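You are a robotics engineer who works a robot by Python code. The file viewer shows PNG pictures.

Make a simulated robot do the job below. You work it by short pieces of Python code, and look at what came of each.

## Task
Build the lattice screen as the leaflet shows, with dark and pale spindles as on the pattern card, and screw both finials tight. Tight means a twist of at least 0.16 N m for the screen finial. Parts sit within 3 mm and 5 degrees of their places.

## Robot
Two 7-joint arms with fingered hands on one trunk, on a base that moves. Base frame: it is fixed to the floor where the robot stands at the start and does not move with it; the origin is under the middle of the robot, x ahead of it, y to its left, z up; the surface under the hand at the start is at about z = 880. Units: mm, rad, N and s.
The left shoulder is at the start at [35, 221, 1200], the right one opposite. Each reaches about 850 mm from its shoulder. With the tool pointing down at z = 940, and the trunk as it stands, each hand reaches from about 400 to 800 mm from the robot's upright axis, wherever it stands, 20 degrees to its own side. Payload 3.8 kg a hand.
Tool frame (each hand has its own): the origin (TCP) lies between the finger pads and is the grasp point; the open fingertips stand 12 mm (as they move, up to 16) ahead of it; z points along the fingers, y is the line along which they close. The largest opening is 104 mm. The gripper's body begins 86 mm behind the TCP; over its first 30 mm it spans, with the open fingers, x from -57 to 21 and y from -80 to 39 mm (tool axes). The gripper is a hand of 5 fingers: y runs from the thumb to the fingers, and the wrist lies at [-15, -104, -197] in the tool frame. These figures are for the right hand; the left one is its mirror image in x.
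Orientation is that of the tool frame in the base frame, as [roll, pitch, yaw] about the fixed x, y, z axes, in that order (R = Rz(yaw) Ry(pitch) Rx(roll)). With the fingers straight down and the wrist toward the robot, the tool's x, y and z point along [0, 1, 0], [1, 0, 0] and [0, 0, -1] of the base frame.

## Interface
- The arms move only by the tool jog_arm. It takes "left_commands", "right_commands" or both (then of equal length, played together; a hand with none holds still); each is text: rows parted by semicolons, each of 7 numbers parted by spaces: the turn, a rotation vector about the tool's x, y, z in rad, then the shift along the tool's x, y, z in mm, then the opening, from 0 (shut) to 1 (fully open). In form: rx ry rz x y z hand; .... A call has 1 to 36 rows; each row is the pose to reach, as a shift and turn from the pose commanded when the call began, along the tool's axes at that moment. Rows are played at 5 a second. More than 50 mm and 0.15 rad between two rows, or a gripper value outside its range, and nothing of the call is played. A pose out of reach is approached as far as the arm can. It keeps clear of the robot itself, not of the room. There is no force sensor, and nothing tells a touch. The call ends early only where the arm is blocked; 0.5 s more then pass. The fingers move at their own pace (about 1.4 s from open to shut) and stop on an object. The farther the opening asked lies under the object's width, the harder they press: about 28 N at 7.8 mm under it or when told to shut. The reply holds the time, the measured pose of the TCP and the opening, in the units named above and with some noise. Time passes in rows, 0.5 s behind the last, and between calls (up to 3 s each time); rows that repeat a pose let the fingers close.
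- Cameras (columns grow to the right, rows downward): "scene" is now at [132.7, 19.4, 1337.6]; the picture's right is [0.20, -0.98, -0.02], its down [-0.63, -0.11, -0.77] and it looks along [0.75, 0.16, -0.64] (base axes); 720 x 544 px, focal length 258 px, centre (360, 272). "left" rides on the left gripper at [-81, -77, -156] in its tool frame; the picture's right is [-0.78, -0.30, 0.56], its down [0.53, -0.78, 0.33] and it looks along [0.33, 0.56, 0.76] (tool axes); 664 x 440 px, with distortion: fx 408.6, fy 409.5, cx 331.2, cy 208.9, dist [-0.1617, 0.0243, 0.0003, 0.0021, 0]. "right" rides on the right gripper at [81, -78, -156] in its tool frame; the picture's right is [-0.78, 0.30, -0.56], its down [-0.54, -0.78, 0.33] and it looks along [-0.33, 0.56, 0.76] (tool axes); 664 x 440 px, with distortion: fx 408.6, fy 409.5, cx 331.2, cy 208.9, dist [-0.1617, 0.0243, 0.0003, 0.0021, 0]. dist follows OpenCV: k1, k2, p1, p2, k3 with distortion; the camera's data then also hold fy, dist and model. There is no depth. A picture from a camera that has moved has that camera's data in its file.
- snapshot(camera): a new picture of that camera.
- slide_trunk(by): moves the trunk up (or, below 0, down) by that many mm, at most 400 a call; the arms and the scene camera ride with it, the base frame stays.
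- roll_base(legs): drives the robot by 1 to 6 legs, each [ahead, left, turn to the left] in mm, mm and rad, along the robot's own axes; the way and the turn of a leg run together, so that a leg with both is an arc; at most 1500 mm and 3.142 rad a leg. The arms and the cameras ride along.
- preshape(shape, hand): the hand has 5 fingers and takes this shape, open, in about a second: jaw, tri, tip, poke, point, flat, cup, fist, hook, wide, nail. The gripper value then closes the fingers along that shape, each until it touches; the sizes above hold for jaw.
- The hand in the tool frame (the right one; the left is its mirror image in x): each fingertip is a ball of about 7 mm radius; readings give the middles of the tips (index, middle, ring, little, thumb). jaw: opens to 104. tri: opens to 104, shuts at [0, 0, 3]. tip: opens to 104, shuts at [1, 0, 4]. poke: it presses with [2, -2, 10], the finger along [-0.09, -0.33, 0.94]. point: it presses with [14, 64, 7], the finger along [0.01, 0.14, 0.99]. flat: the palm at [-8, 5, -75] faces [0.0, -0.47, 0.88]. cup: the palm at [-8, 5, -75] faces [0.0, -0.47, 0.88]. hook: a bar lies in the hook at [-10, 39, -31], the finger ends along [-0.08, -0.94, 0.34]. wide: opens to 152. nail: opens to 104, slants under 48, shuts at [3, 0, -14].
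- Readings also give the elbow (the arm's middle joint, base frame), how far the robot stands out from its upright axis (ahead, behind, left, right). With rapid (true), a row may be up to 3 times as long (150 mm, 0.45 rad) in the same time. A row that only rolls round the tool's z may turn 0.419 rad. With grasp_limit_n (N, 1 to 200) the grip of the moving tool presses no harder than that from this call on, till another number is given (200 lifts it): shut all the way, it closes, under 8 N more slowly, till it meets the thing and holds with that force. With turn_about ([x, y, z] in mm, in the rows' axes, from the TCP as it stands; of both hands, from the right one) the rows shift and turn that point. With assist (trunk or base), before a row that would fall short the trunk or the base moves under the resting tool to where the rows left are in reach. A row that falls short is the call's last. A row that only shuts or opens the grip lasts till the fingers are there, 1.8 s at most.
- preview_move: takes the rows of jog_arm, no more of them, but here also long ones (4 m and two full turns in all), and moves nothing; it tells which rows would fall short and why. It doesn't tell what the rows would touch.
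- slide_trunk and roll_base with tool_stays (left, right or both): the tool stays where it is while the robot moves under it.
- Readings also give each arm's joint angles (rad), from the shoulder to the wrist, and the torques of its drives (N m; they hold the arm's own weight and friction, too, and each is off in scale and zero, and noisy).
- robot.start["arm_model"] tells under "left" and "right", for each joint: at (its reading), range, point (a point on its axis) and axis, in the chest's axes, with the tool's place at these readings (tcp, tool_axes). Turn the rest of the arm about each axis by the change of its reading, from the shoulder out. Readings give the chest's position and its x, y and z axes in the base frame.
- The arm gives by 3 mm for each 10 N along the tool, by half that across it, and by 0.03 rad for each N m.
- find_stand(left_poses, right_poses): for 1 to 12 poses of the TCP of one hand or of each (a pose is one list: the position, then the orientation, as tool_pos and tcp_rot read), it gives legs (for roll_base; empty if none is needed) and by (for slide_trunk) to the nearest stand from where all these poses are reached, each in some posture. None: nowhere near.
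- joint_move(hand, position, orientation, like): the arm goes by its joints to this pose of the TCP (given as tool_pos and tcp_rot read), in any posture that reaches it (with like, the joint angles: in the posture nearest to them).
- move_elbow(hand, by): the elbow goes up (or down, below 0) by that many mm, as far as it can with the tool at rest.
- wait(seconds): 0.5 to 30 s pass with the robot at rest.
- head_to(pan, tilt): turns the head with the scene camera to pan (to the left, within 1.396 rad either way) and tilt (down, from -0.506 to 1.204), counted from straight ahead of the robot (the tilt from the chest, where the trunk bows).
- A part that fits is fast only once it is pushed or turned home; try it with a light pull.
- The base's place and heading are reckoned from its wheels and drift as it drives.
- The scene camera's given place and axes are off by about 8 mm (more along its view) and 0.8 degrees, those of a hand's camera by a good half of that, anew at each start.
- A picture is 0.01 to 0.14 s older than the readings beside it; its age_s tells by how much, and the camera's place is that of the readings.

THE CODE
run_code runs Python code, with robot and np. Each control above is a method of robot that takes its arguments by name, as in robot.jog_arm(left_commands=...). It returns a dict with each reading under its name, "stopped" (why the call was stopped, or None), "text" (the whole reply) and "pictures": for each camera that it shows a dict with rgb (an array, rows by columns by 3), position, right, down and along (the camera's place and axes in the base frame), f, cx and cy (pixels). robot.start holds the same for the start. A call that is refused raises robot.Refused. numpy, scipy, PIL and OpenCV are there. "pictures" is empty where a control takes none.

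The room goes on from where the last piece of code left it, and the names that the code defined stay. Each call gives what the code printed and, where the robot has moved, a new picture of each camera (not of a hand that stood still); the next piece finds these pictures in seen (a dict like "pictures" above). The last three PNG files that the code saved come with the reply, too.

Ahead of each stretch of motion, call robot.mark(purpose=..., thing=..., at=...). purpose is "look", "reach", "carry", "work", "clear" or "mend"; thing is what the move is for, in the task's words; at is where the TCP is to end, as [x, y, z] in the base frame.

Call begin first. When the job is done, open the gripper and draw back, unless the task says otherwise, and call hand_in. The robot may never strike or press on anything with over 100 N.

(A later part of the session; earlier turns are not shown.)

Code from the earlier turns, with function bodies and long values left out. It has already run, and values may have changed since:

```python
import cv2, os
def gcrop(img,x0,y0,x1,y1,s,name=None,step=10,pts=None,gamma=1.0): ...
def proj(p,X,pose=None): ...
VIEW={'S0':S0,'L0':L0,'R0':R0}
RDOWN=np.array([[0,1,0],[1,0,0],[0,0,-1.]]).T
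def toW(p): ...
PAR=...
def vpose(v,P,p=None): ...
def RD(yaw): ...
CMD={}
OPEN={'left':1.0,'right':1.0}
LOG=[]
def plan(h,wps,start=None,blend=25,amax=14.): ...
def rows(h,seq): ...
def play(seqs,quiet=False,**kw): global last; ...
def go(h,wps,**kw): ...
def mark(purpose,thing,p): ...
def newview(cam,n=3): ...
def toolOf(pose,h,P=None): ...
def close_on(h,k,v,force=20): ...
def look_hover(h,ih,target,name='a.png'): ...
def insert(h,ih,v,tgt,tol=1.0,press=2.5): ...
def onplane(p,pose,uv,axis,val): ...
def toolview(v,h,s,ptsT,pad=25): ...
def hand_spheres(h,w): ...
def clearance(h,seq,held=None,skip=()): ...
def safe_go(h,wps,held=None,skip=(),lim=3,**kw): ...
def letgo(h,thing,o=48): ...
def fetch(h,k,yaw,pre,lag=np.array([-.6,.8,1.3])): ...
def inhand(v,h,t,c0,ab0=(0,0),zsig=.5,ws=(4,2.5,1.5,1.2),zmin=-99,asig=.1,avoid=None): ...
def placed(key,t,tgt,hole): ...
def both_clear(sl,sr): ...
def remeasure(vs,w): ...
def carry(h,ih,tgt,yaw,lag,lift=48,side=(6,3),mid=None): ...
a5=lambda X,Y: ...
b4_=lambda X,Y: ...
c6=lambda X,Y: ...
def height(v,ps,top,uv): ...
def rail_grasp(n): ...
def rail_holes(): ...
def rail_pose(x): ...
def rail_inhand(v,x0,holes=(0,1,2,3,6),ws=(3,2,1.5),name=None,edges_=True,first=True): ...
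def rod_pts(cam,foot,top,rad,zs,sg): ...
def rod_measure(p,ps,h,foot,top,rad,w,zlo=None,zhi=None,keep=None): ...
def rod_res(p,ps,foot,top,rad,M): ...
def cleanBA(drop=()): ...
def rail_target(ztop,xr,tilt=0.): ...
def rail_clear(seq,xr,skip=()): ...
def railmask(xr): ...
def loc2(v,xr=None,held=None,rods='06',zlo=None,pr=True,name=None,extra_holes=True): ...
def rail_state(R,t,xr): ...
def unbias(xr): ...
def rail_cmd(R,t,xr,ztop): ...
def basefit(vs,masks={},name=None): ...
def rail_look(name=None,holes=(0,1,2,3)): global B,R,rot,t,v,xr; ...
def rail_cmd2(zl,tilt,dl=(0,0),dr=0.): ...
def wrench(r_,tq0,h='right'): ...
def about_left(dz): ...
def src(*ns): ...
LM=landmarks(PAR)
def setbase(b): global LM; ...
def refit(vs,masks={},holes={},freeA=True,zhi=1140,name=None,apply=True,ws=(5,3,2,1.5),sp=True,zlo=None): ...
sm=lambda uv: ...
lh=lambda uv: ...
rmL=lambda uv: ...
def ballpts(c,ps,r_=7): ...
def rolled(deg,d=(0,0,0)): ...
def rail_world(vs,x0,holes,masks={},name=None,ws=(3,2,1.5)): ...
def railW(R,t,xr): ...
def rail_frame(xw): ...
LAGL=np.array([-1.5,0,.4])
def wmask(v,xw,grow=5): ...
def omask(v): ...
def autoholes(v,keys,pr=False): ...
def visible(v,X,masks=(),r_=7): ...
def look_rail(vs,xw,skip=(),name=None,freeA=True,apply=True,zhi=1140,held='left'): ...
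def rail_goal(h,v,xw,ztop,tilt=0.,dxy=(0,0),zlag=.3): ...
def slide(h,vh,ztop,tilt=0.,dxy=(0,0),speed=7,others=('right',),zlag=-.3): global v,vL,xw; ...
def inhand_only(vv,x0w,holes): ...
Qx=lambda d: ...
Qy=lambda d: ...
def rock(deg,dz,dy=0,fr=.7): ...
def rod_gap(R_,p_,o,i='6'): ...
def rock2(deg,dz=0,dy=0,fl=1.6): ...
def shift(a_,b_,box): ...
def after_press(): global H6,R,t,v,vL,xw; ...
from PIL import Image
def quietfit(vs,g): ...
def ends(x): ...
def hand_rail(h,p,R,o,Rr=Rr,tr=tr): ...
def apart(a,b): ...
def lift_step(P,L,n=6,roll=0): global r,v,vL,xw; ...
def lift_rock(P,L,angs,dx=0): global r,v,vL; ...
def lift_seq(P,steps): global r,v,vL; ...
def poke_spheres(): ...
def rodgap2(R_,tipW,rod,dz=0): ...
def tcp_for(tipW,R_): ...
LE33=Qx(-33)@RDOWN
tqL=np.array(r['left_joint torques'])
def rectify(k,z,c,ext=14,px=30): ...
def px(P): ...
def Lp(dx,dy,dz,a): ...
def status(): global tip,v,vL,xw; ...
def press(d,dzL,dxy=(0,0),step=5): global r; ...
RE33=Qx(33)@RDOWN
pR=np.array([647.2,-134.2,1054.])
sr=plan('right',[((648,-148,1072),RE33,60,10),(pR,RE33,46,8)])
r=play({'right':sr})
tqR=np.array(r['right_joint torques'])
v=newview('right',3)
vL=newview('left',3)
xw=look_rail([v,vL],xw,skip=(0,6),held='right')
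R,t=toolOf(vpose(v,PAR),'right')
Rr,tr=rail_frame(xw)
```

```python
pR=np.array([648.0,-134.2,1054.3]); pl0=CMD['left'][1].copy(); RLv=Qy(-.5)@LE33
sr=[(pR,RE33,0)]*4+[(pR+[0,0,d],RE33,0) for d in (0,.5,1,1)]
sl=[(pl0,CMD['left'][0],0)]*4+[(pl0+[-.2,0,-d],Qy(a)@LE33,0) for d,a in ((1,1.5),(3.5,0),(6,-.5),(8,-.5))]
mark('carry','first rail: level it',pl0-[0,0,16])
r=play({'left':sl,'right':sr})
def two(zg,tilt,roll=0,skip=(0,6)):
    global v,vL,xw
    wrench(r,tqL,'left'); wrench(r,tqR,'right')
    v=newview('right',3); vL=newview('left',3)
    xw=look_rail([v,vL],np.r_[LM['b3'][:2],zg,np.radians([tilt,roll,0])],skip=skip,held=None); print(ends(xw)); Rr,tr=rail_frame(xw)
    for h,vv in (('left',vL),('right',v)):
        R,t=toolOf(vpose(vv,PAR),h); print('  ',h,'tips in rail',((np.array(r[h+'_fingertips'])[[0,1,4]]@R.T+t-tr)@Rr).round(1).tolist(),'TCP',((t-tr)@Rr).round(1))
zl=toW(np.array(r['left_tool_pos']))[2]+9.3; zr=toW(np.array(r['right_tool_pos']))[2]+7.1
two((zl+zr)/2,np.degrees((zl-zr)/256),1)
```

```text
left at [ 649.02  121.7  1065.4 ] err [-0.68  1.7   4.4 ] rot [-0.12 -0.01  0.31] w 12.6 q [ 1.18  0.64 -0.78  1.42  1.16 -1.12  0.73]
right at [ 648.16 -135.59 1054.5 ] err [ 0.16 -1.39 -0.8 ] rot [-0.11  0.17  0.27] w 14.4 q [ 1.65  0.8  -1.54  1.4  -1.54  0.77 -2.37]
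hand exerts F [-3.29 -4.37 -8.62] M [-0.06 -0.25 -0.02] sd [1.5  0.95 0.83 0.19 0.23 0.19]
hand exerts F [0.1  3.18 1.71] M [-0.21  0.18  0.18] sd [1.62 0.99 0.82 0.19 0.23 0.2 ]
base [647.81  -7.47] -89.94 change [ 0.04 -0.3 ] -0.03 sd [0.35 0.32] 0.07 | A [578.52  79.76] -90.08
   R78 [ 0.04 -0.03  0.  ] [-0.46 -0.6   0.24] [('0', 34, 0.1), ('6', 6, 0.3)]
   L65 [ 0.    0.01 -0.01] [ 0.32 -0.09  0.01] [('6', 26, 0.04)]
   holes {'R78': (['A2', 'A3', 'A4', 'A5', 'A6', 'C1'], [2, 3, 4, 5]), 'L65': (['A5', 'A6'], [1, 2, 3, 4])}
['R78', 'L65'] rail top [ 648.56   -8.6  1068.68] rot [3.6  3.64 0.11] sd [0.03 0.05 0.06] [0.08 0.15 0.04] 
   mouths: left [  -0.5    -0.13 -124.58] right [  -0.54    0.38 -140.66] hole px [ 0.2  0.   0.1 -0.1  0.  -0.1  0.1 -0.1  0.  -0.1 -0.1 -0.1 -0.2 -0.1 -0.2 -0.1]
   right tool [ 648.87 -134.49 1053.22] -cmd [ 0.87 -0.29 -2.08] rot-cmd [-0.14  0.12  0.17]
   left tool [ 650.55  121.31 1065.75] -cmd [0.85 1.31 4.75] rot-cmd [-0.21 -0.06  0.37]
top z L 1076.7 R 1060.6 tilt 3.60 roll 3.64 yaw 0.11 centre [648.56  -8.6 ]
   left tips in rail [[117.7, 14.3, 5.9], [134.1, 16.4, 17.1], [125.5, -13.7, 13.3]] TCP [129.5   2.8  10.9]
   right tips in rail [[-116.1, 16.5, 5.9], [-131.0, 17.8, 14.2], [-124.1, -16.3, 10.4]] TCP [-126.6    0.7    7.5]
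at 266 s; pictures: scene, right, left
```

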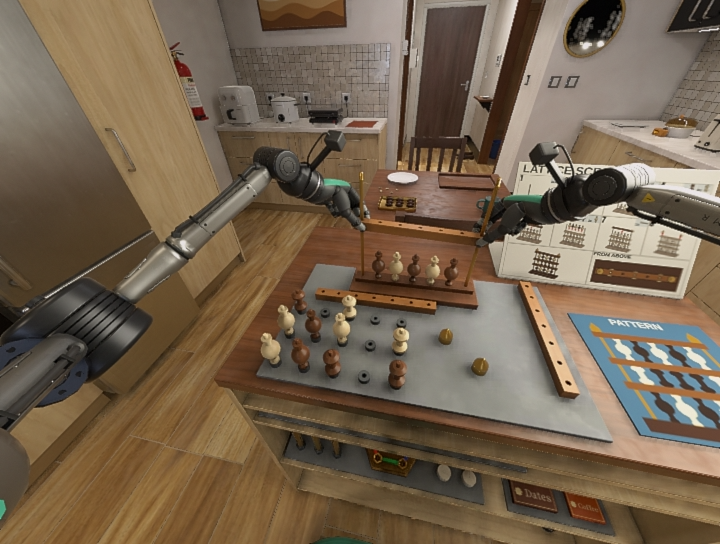

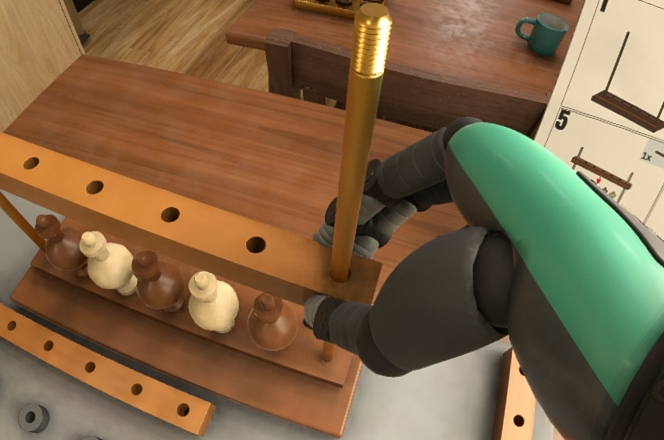

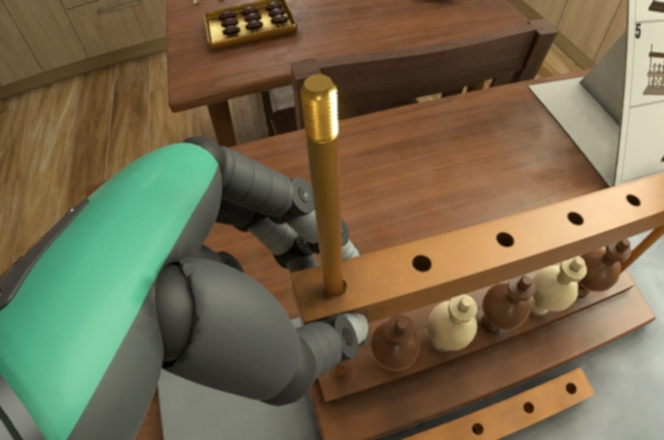

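```python
pl1=CMD['left'][1].copy(); pr1=CMD['right'][1].copy()
sl=[(pl1+[0,1.2,-d],Qy(a)@LE33,0) for d,a in ((1,-2),(2,-4),(3,-6),(4,-8),(4.5,-8))]
sr=[(pr1+[-.3,0,d],Qy(a)@RE33,0) for d,a in ((1,-2),(2,-4),(3,-6),(4,-7),(4,-7))]
r=play({'left':sl,'right':sr})
zl=toW(np.array(r['left_tool_pos']))[2]+11; zr=toW(np.array(r['right_tool_pos']))[2]+6.6
two((zl+zr)/2,np.degrees((zl-zr)/256),0)
```

```text
left at [ 647.57  121.82 1064.7 ] err [-2.13  0.62  8.2 ] rot [-0.43 -0.04  0.27] w 12.4 q [ 1.12  0.71 -0.79  1.53  1.11 -0.97  0.76]
right at [ 647.54 -136.1  1056.5 ] err [-0.16 -1.9  -2.8 ] rot [0.12 0.63 0.21] w 14.0 q [ 1.67  0.86 -1.6   1.5  -1.64  0.63 -2.3 ]
hand exerts F [ -0.82  -2.55 -13.95] M [-0.05 -0.31  0.04] sd [1.62 1.02 0.82 0.18 0.23 0.2 ]
hand exerts F [ 0.82  1.62 13.96] M [-0.43  0.25  0.15] sd [1.77 1.08 0.82 0.18 0.22 0.21]
base [647.57  -7.55] -90.01 change [-0.23 -0.08] -0.07 sd [0.64 0.61] 0.08 | A [578.48  79.99] -90.11
   R79 [ 0.01  0.11 -0.05] [-0.44 -0.32  1.05] [('0', 38, 0.08), ('6', 37, 0.28)]
   L66 [-0.03  0.03 -0.01] [ 0.87  0.37 -0.32] [('0', 28, 0.18), ('6', 30, 0.04)]
   holes {'R79': (['A3', 'A4', 'A5'], [2, 3, 4, 5]), 'L66': (['A6'], [1, 2, 3, 4])}
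['R79', 'L66'] rail top [ 647.9    -8.34 1069.14] rot [3.65 3.01 0.07] sd [0.04 0.04 0.05] [0.07 0.14 0.05] 
   mouths: left [  -0.66    0.22 -124.02] right [  -0.79    0.74 -140.33] hole px [-0.1  0.1 -0.   0.1  0.1  0.1  0.1  0.1 -0.1 -0.  -0.1 -0.1 -0.1 -0.3 -0.1 -0.4]
   right tool [ 647.64 -134.56 1054.84] -cmd [-0.06 -0.36 -4.46] rot-cmd [-0.04  0.46  0.18]
   left tool [ 649.73  121.35 1064.71] -cmd [0.03 0.15 8.21] rot-cmd [-0.5  -0.32  0.22]
top z L 1077.3 R 1061.0 tilt 3.65 roll 3.01 yaw 0.07 centre [647.9   -8.34]
   left tips in rail [[116.2, 16.0, 6.6], [133.6, 17.9, 17.7], [124.6, -13.2, 14.6]] TCP [129.1   2.4  12.6]
   right tips in rail [[-116.3, 17.9, 3.0], [-131.1, 18.0, 11.1], [-124.2, -15.2, 11.0]] TCP [-126.9    0.2    6.2]
at 267 s; pictures: scene, right, left
```

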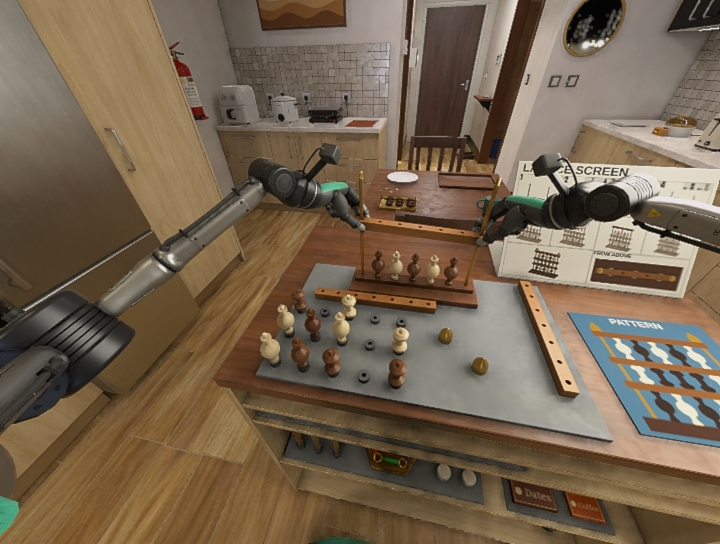

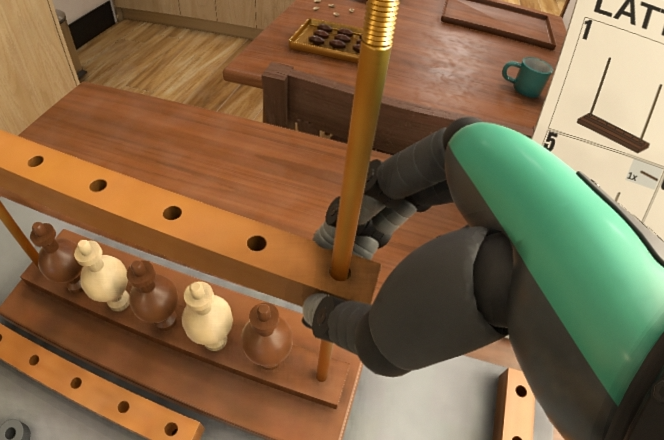

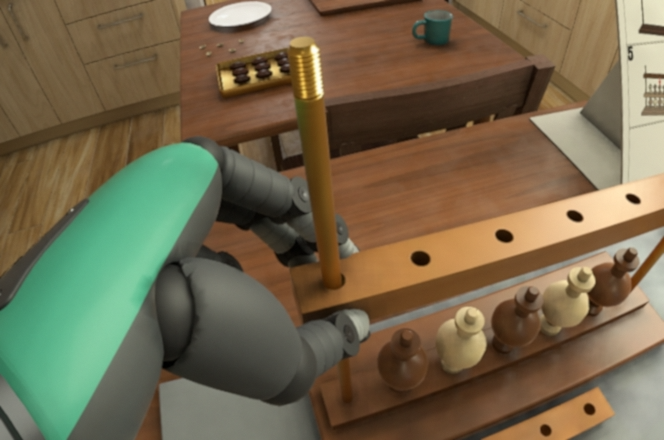

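```python
pl1=CMD['left'][1].copy(); pr1=CMD['right'][1].copy()
sl=[(pl1+[0,.5,-d],Qy(a)@LE33,0) for d,a in ((1,-11),(2,-14),(3,-16),(4,-12),(4.5,-7),(5,-3))]
sr=[(pr1+[0,0,d],Qy(a)@RE33,0) for d,a in ((-1,-10),(-1,-13),(-1,-15),(-1,-11),(-1,-6),(-1,-2))]
print(robot.preview_move(left_commands=rows('left',sl),right_commands=rows('right',sr))['text'][:60])
r=play({'left':sl,'right':sr})
zl=toW(np.array(r['left_tool_pos']))[2]+13; zr=toW(np.array(r['right_tool_pos']))[2]+5
two((zl+zr)/2,np.degrees((zl-zr)/256),2)
```

```text
every row is in reach
left fingertips at the last pose, as n
left at [ 648.85  121.54 1060.9 ] err [-0.85 -0.16  9.4 ] rot [-0.53 -0.47  0.07] w 14.0 q [ 1.15  0.68 -0.79  1.48  1.15 -1.05  0.74]
right at [ 647.52 -135.02 1057.5 ] err [-0.18 -0.82 -0.8 ] rot [ 0.25  0.34 -0.12] w 13.4 q [ 1.68  0.82 -1.58  1.44 -1.56  0.72 -2.34]
hand exerts F [ -1.52  -0.8  -15.69] M [ 0.03  0.04 -0.08] sd [1.55 0.98 0.82 0.19 0.23 0.19]
hand exerts F [-3.09  0.92 10.38] M [-0.22  0.04 -0.1 ] sd [1.66 1.02 0.82 0.19 0.23 0.2 ]
base [647.67  -7.28] -90.08 change [0.1  0.27] -0.07 sd [0.35 0.29] 0.07 | A [578.78  80.28] -90.15
   R80 [ 0.02  0.01 -0.06] [-0.74 -0.03  1.1 ] [('0', 36, 0.09), ('6', 20, 0.26)]
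   L67 [ 0.02 -0.01 -0.01] [ 0.04 -0.14  0.75] [('0', 11, 0.29), ('6', 29, 0.06)]
   holes {'R80': (['A2', 'A3', 'A4', 'A5', 'A6', 'C1'], [2, 3, 4, 5]), 'L67': (['A5', 'A6'], [1, 2, 3, 4])}
['R80', 'L67'] rail top [ 648.47   -8.13 1068.87] rot [3.6  3.58 0.12] sd [0.03 0.05 0.06] [0.08 0.12 0.04] 
   mouths: left [  -0.46    0.15 -124.4 ] right [  -0.44    0.66 -140.46] hole px [ 0.3 -0.   0.1 -0.   0.  -0.1  0.  -0.1  0.  -0.1 -0.2 -0.1 -0.2 -0.1 -0.2 -0.1]
   right tool [ 648.2  -134.14 1056.22] -cmd [ 0.5   0.06 -2.08] rot-cmd [ 0.11  0.22 -0.17]
   left tool [ 649.41  121.44 1061.63] -cmd [-0.29 -0.26 10.13] rot-cmd [-0.48 -0.59  0.15]
top z L 1076.9 R 1060.8 tilt 3.60 roll 3.58 yaw 0.12 centre [648.47  -8.13]
   left tips in rail [[118.1, 15.3, 10.5], [132.2, 16.5, 21.8], [123.5, -14.6, 16.0]] TCP [128.9   1.7  15.3]
   right tips in rail [[-116.9, 15.5, 3.0], [-131.0, 17.6, 10.9], [-125.0, -15.2, 8.6]] TCP [-126.6    0.2    4.7]
at 269 s; pictures: scene, right, left
```

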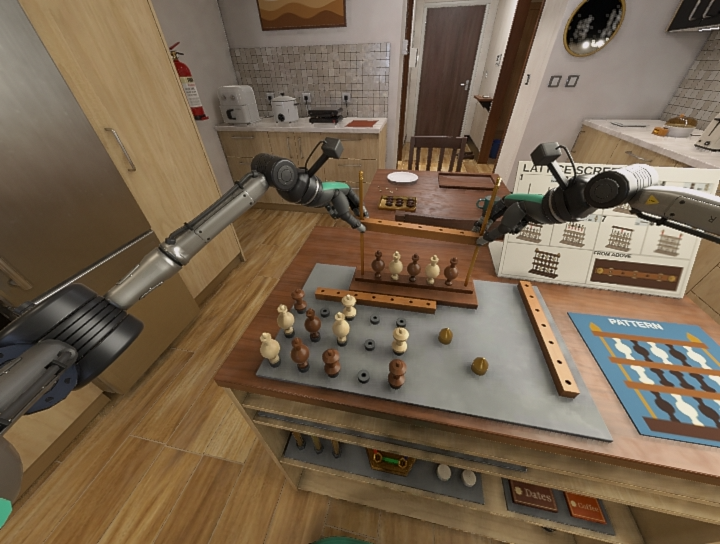

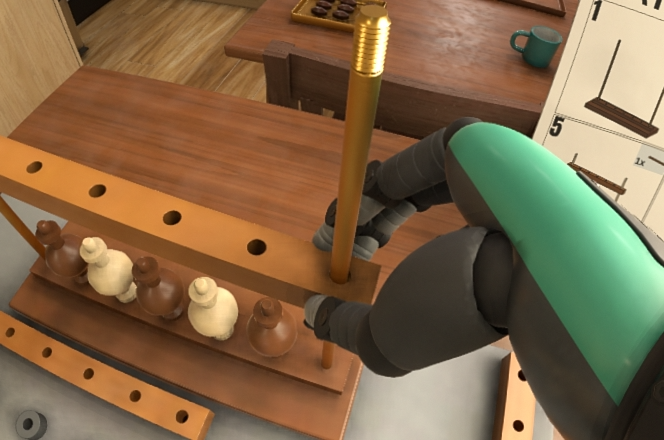

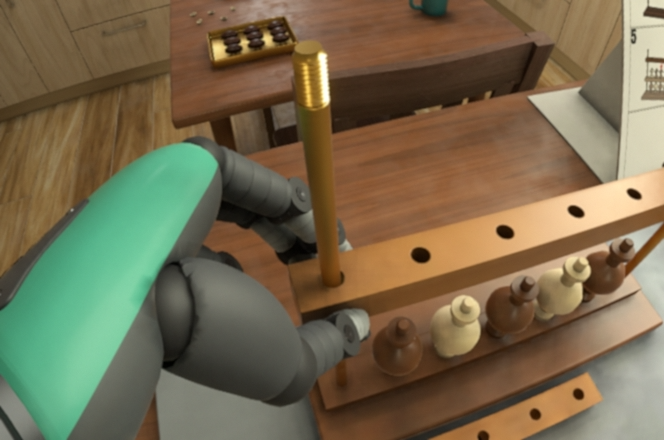

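```python
LPO=Qx(-17)@Qy(-9)@RD(-25); tipkL=np.array([-2.5,.7,3.1]); rodL=LM['t0'][:2].copy(); print(rodL)
pl1=CMD['left'][1].copy(); pr1=CMD['right'][1].copy()
pn=np.array([649.7,121.5,1062.]); sl=[((pl1+pn)/2,Qy(-1.5)@LE33,0),(pn,LE33,0)]+[(pn,LE33,46/104)]*3
sl+=plan('left',[((649,140,1088),LE33,46,14),((651,146,1104),LPO,30,12)],start=(LE33,pn,46/104))
prn=np.array([647.8,-134.5,1055.8]); sr=[((pr1+prn)/2,Qy(-1)@RE33,0),(prn,RE33,0)]
clearance('left',sl[4:]); hovL=np.r_[rodL+[3.5,14.5],1077.6+7+11]-LPO@tipkL-LAGL
print(robot.preview_move(left_commands=rows('left',sl+[(hovL,LPO,0),(hovL-[0,0,45],LPO,0)]))['text'][:60])
mark('mend','jammed rail: fingertip to the high end',hovL)
r=play({'left':sl,'right':sr})
r=robot.preshape(shape='poke',hand='left'); last=r; OPEN['left']=0
r=go('left',[(hovL,LPO,0,6)]); tqL=np.array(r['left_joint torques']); tqR=np.array(r['right_joint torques'])
v=newview('right',3); vL=newview('left',3)
xw=look_rail([v,vL],xw,skip=(0,6),held=None); print(ends(xw))
R,t=toolOf(vpose(vL,PAR),'left'); tip=R@np.array(r['left_fingertips'][0])+t; print(r['left_fingertips'][0],'tip - rod',tip-LM['t0'],tip)
Rr,tr=rail_frame(xw); print('tip in rail frame',(tip-tr)@Rr)
def showtip(k,tip,sgn,box):
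    ps=vpose(k,PAR); u0,v0,u1,v1=box; im=cv2.resize(VIEW[k]['rgb'][v0:v1,u0:u1],None,fx=8,fy=8,interpolation=cv2.INTER_CUBIC); im=(255*(im/255.)**.7).astype(np.uint8).copy()
    px=lambda P:((proj(VIEW[k],np.atleast_2d(P),ps)-[u0,v0]+.5)*8).round().astype(np.int32)
    c=px(tip)[0]; cv2.circle(im,(int(c[0]),int(c[1])),int(7*409/np.linalg.norm(tip-ps[1])*8),(0,255,0),1); Rr,tr=rail_frame(xw)
    cv2.polylines(im,[px(np.array([[110*sgn,-12,0],[145*sgn,-12,0],[145*sgn,12,0],[110*sgn,12,0]])@Rr.T+tr)],False,(255,0,0),1); Image.fromarray(im).save('a.png')
showtip(vL,tip,1,(270,215,420,345))
```

```text
[647.86 120.64]
clear [('b0', 6.5), ((0, 1), 59.0), ((0, 2), 90.0), ((0, 3), 124.8)]
every row is in reach
left fingertips at the last pose, as n
left at [ 649.76  145.94 1103.2 ] err [-1.24 -0.06 -0.8 ] rot [0.   0.26 0.18] w 30.0 q [ 1.25  0.7  -0.79  1.47  1.21 -1.09  0.22]
right at [ 649.54 -135.9  1056.1 ] err [ 1.74 -1.4   0.3 ] rot [-0.17 -0.17  0.16] w 14.2 q [ 1.68  0.81 -1.57  1.41 -1.52  0.75 -2.37]
left at [ 651.76  138.32 1097.  ] err [-1.03 -0.18 -0.44] rot [0.01 0.13 0.2 ] w 0.0 q [ 1.27  0.7  -0.83  1.46  1.2  -1.07  0.24]
base [647.28  -2.96] -90.21 change [-0.4   4.33] -0.12 sd [0.34 0.33] 0.07 | A [578.77  80.42] -90.18
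   R81 [ 0.02  0.   -0.08] [-1.14  0.09  1.21] [('0', 35, 0.05), ('6', 22, 0.2)]
   L68 [ 0.04 -0.06 -0.01] [ 0.02 -0.48  1.3 ] [('0', 75, 0.15), ('6', 49, 0.08)]
   holes {'R81': (['A2', 'A3', 'A4', 'A5', 'A6', 'C1'], [2, 3, 4, 5]), 'L68': (['A3', 'A4', 'A5'], [1, 2, 3, 4])}
['R81', 'L68'] rail top [ 647.92   -3.63 1069.06] rot [3.68 3.17 0.12] sd [0.03 0.04 0.06] [0.07 0.13 0.05] 
   mouths: left [  -0.5     0.34 -124.06] right [  -0.41    0.87 -140.42] hole px [ 0.1 -0.2  0.1 -0.2  0.1 -0.1  0.2  0.  -0.1  0.1 -0.2 -0.1 -0.1 -0.  -0.1 -0. ]
   right tool [ 647.77 -134.83 1052.8 ] -cmd [-0.03 -0.33 -3.  ] rot-cmd [-0.37  0.29 -0.13]
   left tool [ 653.25  137.56 1096.71] -cmd [ 0.46 -0.94 -0.73] rot-cmd [0.1  0.16 0.24]
top z L 1077.2 R 1060.9 tilt 3.68 roll 3.17 yaw 0.12 centre [647.92  -3.63]
[-2.4, -1.5, 1.3] tip - rod [  3.38  10.63 -85.8 ] [ 651.11  135.59 1095.58]
tip in rail frame [140.65   1.76 -17.68]
at 278 s; pictures: scene, right, left, a.png
```

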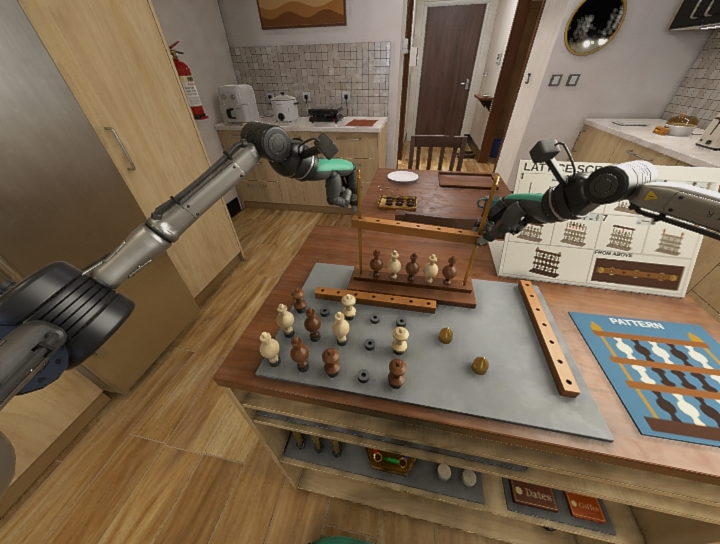

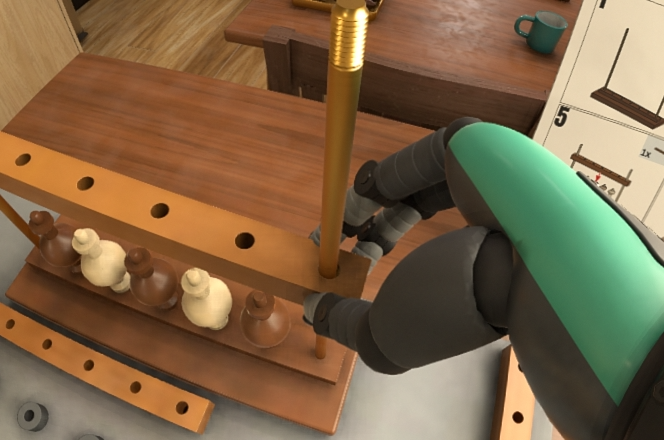

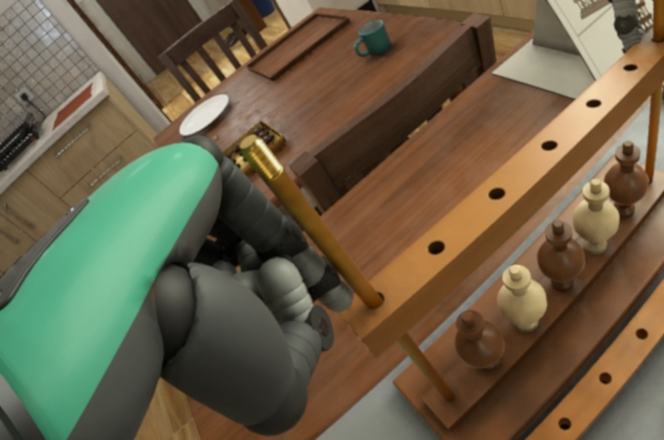

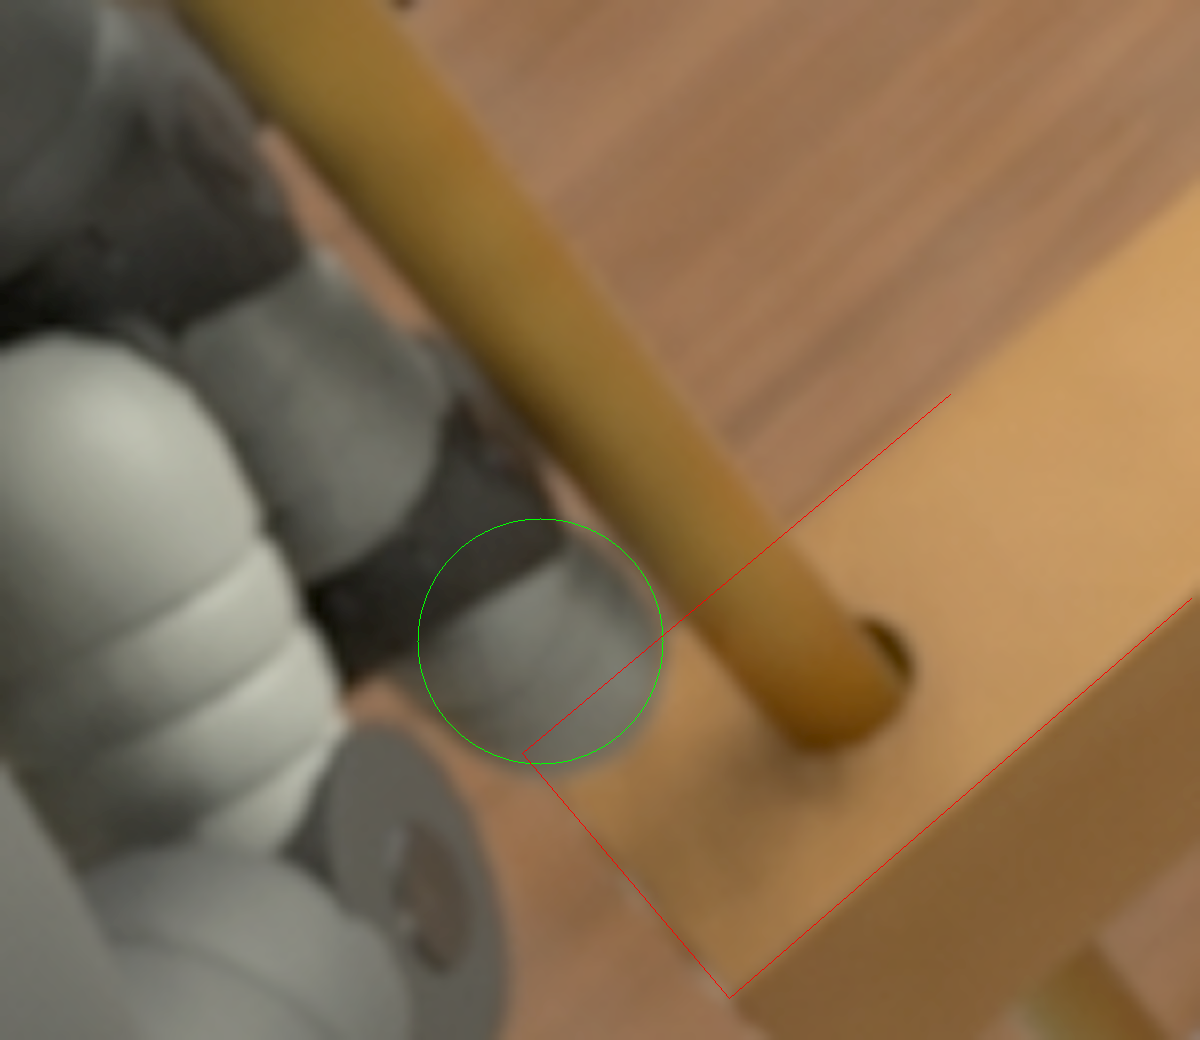

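```python
R,t=toolOf(vpose(v,PAR),'right'); print(r['right_fingertips'],r['right_grip_width']); print('right tips in rail',((np.array(r['right_fingertips'])[[0,1,4]]@R.T+t-tr)@Rr).round(1).tolist(),'TCP',((t-tr)@Rr).round(1))
for c,r_ in LOG[-4:]: print(r_['clock'],r_['right_fingertips'][:2],r_['right_fingertips'][4],r_['right_grip_width'],toW(np.array(r_['right_tool_pos'])).round(1),r_['right_joint torques'])
gcrop(VIEW[v]['rgb'],280,170,440,350,6,'a.png',step=0,gamma=.6)
Image.fromarray(seen['scene']['rgb'][150:320,330:540]).resize((1260,1020),Image.LANCZOS).save('b.png')
```

```text
[[11.4, 14.0, 4.1], [-11.0, 14.1, 4.3], [-24.9, -3.8, -66.7], [-37.5, -4.6, -70.2], [1.3, -14.9, 2.3]] 12.0
right tips in rail [[-120.0, 14.6, 5.2], [-139.5, 15.2, 16.2], [-129.7, -14.1, 9.9]] TCP [-132.     0.7    7.8]
266.9 [[9.2, 18.1, 4.9], [-7.7, 16.7, 4.6]] [1.4, -15.9, 3.3] 14.0 [ 647.5 -136.1 1056.5] [30.32, -1.55, 18.36, -0.51, 0.11, -2.87, 0.16]
268.6 [[8.6, 15.4, 4.5], [-7.7, 16.7, 4.6]] [0.1, -15.7, 2.9] 13.4 [ 647.5 -135.  1057.5] [28.46, -0.26, 15.58, 0.64, 0.34, -1.98, 0.21]
275.1 [[8.6, 15.4, 4.5], [-9.6, 15.4, 3.5]] [0.5, -16.6, 3.2] 14.2 [ 649.5 -135.9 1056.1] [19.67, 0.01, 10.34, -0.45, 0.0, -0.53, -0.02]
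277.9 [[11.4, 14.0, 4.1], [-11.0, 14.1, 4.3]] [1.3, -14.9, 2.3] 12.0 [ 647.1 -135.6 1052.8] [26.21, -1.95, 14.18, -0.6, 0.16, -1.78, 0.08]
at 278 s; pictures: a.png, b.png
```

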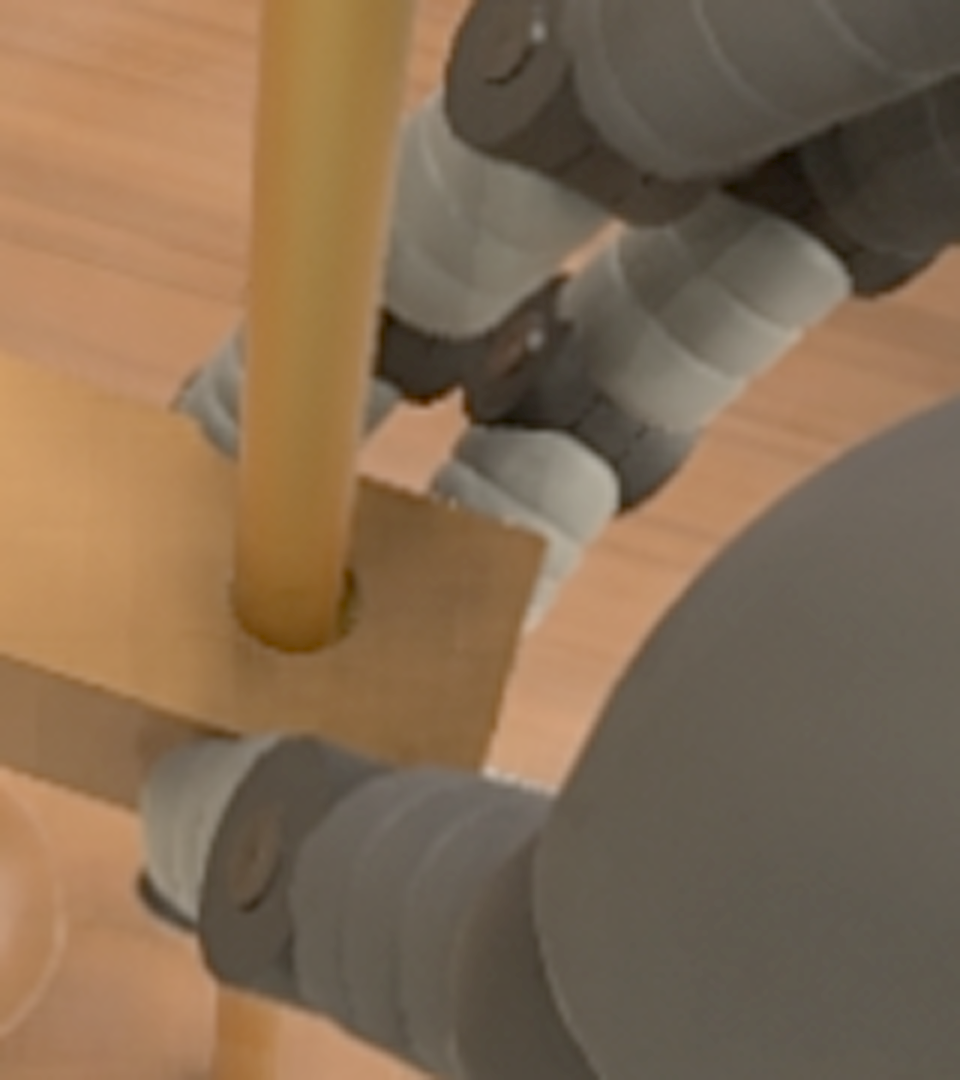

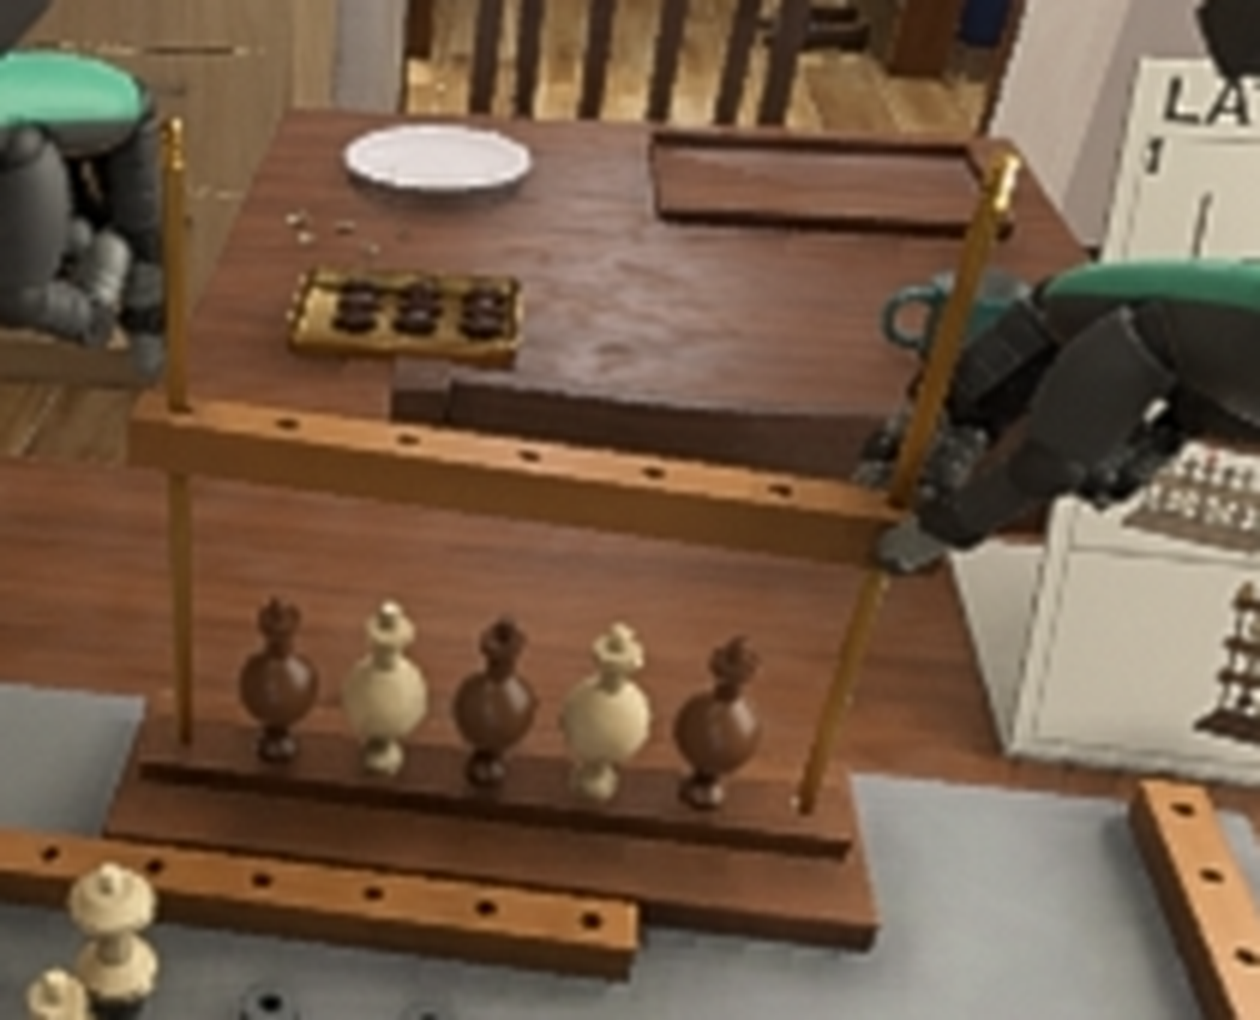

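```python
Rc,tc=CMD['left']; poL=tc+np.r_[LM['t0'][:2]+[3.2,11.9],1084.5]-tip; print(poL,tc)
prn=np.array([648.0,-134.9,1053.2]); r0=r
def pressL(d,dzR=0,step=4,first=False):
    global r,v,vL,xw
    z0=CMD['left'][1][2]; z1=poL[2]-d; n=max(2,int(np.ceil(abs(z1-z0)/step)))
    sl=[(np.r_[poL[:2],z0+(z1-z0)*(i+1)/n],LPO,0) for i in range(n)]
    sr=[(prn+[0,0,0],Qy(1)@RE33,0),(prn,Qy(3)@RE33,0),(prn,Qy(5)@RE33,0),(prn+[0,-1,0],Qy(7)@RE33,0),(prn+[0,-2,dzR],Qy(9)@RE33,0)] if first else [(prn+[0,-2,dzR],Qy(9)@RE33,0)]
    r=play({'left':sl,'right':sr}); print(r['left_fingertips'][0],r['right_fingertips'][:2],r['right_fingertips'][4]); wrench(r,tqL,'left'); wrench(r,tqR0,'right')
    v=newview('right',3); vL=newview('left',3)
tqR0=np.array([21.0,-1.0,11.0,-0.5,0.1,-0.8,0.0])
mark('mend','jammed rail: press the high end',poL-[0,0,16])
pressL(19,first=True)
gcrop(VIEW[vL]['rgb'],270,215,420,345,8,'a.png',step=0,gamma=.7)
```

```text
[ 652.61  139.77 1086.36] [ 652.79  138.5  1097.44]
left at [ 650.31  139.84 1085.3 ] err [-2.3   0.07 17.94] rot [-0.77 -1.24  0.24] w 0.0 q [ 1.22  0.71 -0.82  1.49  1.19 -1.01  0.24]
right at [ 645.92 -136.12 1053.2 ] err [-2.08  0.78  0.  ] rot [ 0.14 -0.36 -0.17] w 12.2 q [ 1.69  0.72 -1.55  1.25 -1.4   0.91 -2.43]
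[-1.3, 0.7, 4.1] [[8.4, 13.9, 3.7], [-9.7, 14.3, 4.2]] [-0.6, -15.0, 3.5]
hand exerts F [  0.53  -0.14 -26.78] M [0.17 0.31 0.06] sd [1.53 0.96 0.84 0.18 0.24 0.19]
hand exerts F [-6.43 -6.05  3.81] M [ 0.14 -0.24 -0.13] sd [1.51 0.91 0.83 0.2  0.24 0.18]
at 280 s; pictures: scene, right, left, a.png
```

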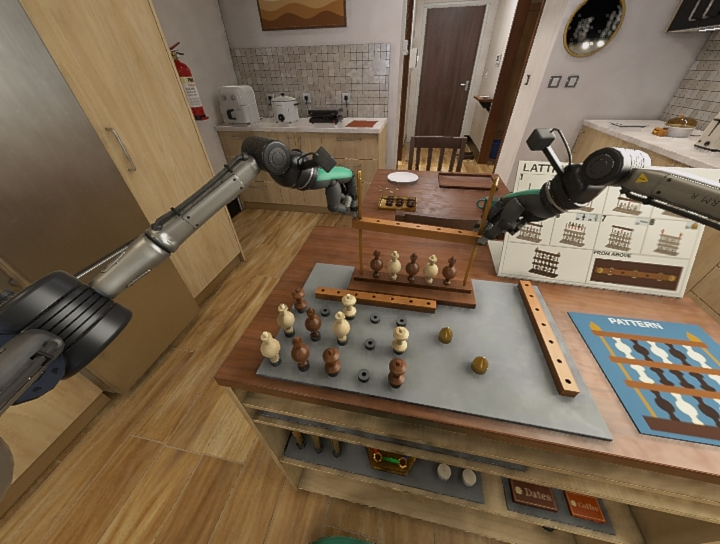

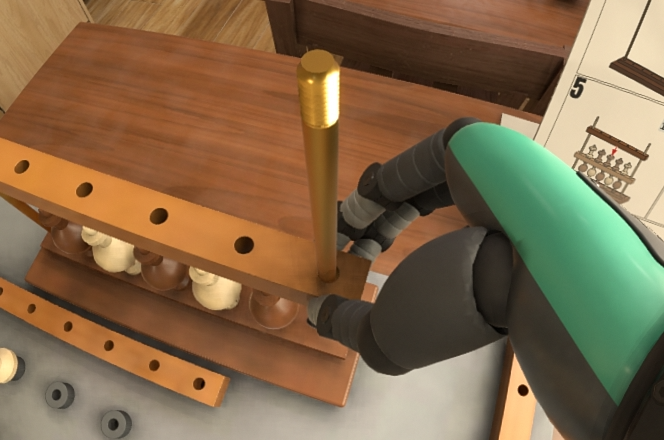

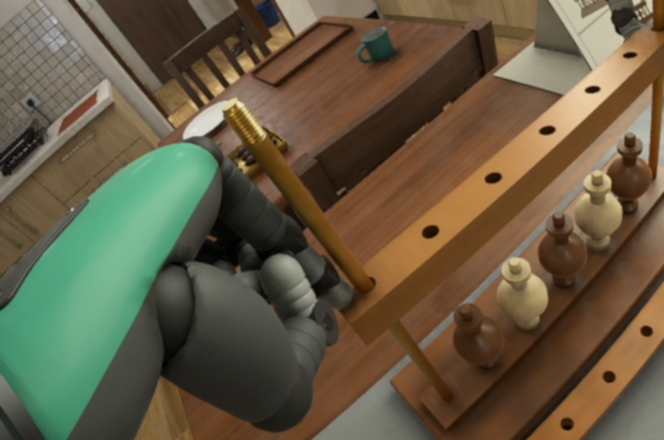

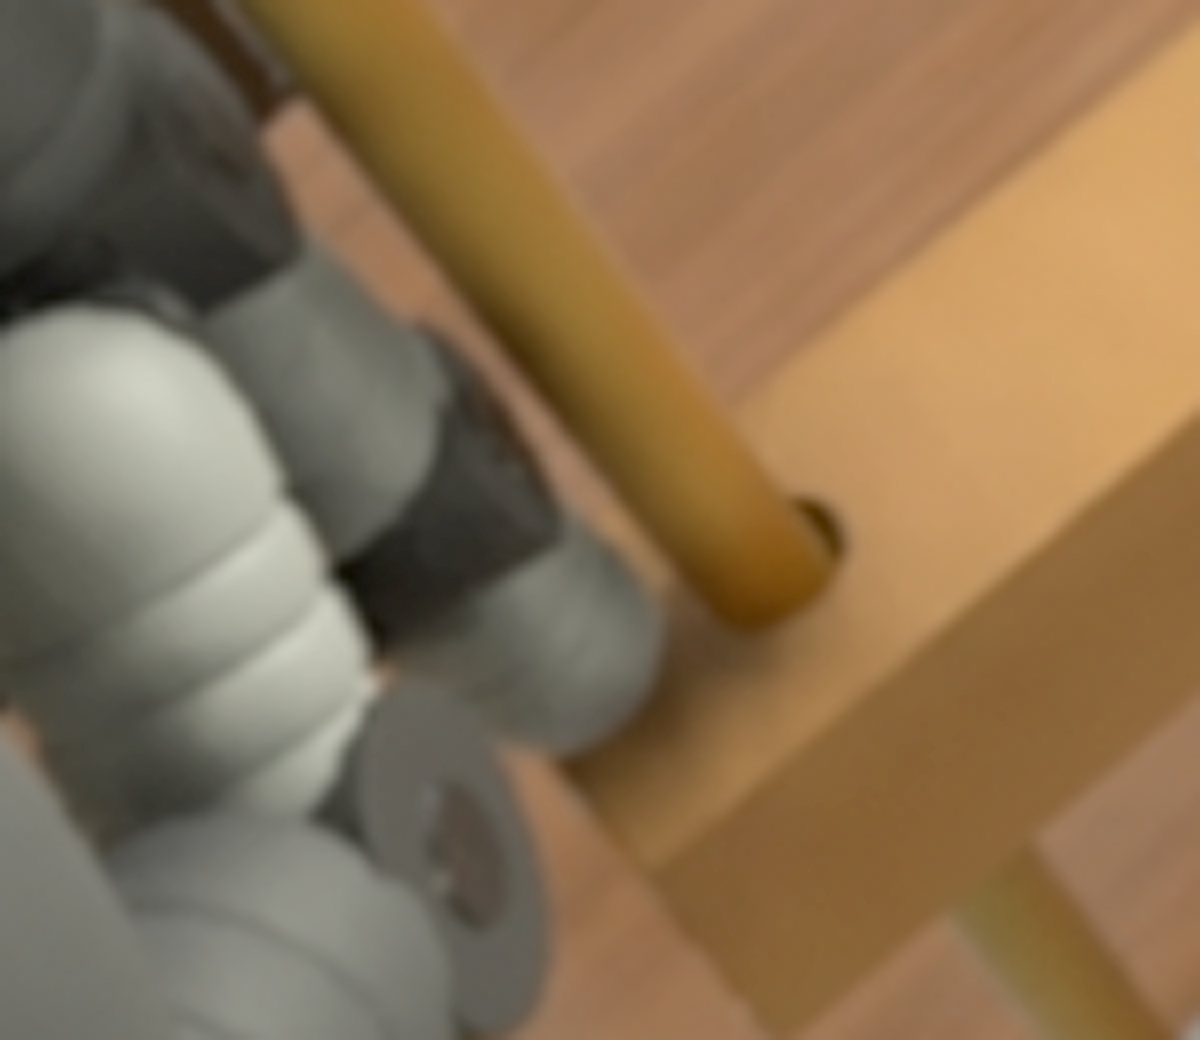

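```python
pressL(26,dzR=-2,step=2.5)
```

```text
left at [ 649.73  139.74 1085.7 ] err [-2.88 -0.03 25.34] rot [-0.86 -1.69  0.16] w 0.0 q [ 1.22  0.72 -0.82  1.49  1.19 -1.    0.23]
right at [ 645.4  -136.35 1053.3 ] err [-2.6   0.55  2.1 ] rot [ 0.23 -0.61 -0.21] w 12.3 q [ 1.68  0.72 -1.55  1.25 -1.4   0.91 -2.43]
[-2.1, 0.5, 3.3] [[5.8, 13.7, 3.7], [-9.2, 15.1, 4.6]] [-0.4, -14.7, 2.7]
hand exerts F [  1.38   0.27 -34.64] M [0.11 0.17 0.15] sd [1.53 0.96 0.83 0.18 0.24 0.19]
hand exerts F [-7.49 -6.08  1.91] M [ 0.1  -0.09 -0.21] sd [1.51 0.91 0.83 0.2  0.24 0.18]
at 281 s; pictures: scene
```

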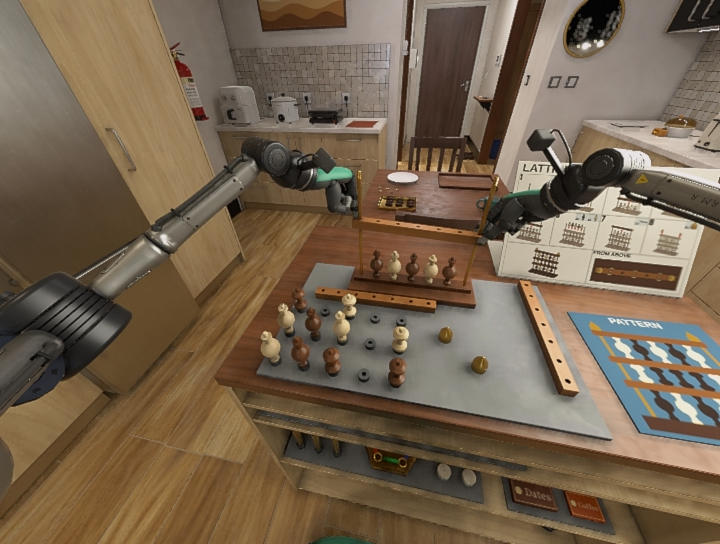

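```python
sr=[(prn+[.8,-1.5,-2.5],Qy(a)@RE33,0) for a in (4,-2,-8,-12,-8,-2,4,8)]
sl=[(np.r_[poL[:2],poL[2]-d],LPO,0) for d in (26.5,27,27.5,28,28,28,28,28)]
r=play({'left':sl,'right':sr}); print(r['left_fingertips'][0],r['right_fingertips'][:2],r['right_fingertips'][4]); wrench(r,tqL,'left'); wrench(r,tqR0,'right')
v=newview('right',3); vL=newview('left',3)
```

```text
left at [ 651.97  138.02 1084.7 ] err [-0.65 -1.75 26.34] rot [-0.98 -1.82  0.25] w 0.0 q [ 1.2   0.72 -0.82  1.49  1.19 -0.99  0.23]
right at [ 647.69 -139.05 1053.  ] err [-1.11 -2.65  2.3 ] rot [ 0.34 -0.25 -0.66] w 9.2 q [ 1.68  0.73 -1.56  1.26 -1.41  0.88 -2.42]
[-2.0, -1.1, 2.8] [[15.8, 12.5, 3.9], [-5.8, 14.4, 3.3]] [-0.1, -16.8, 2.4]
hand exerts F [  0.56  -1.08 -37.01] M [0.13 0.25 0.05] sd [1.55 0.96 0.83 0.18 0.24 0.19]
hand exerts F [-6.23 -0.92  3.03] M [-0.3  -0.16 -0.02] sd [1.53 0.92 0.83 0.2  0.24 0.18]
at 283 s; pictures: scene, right
```

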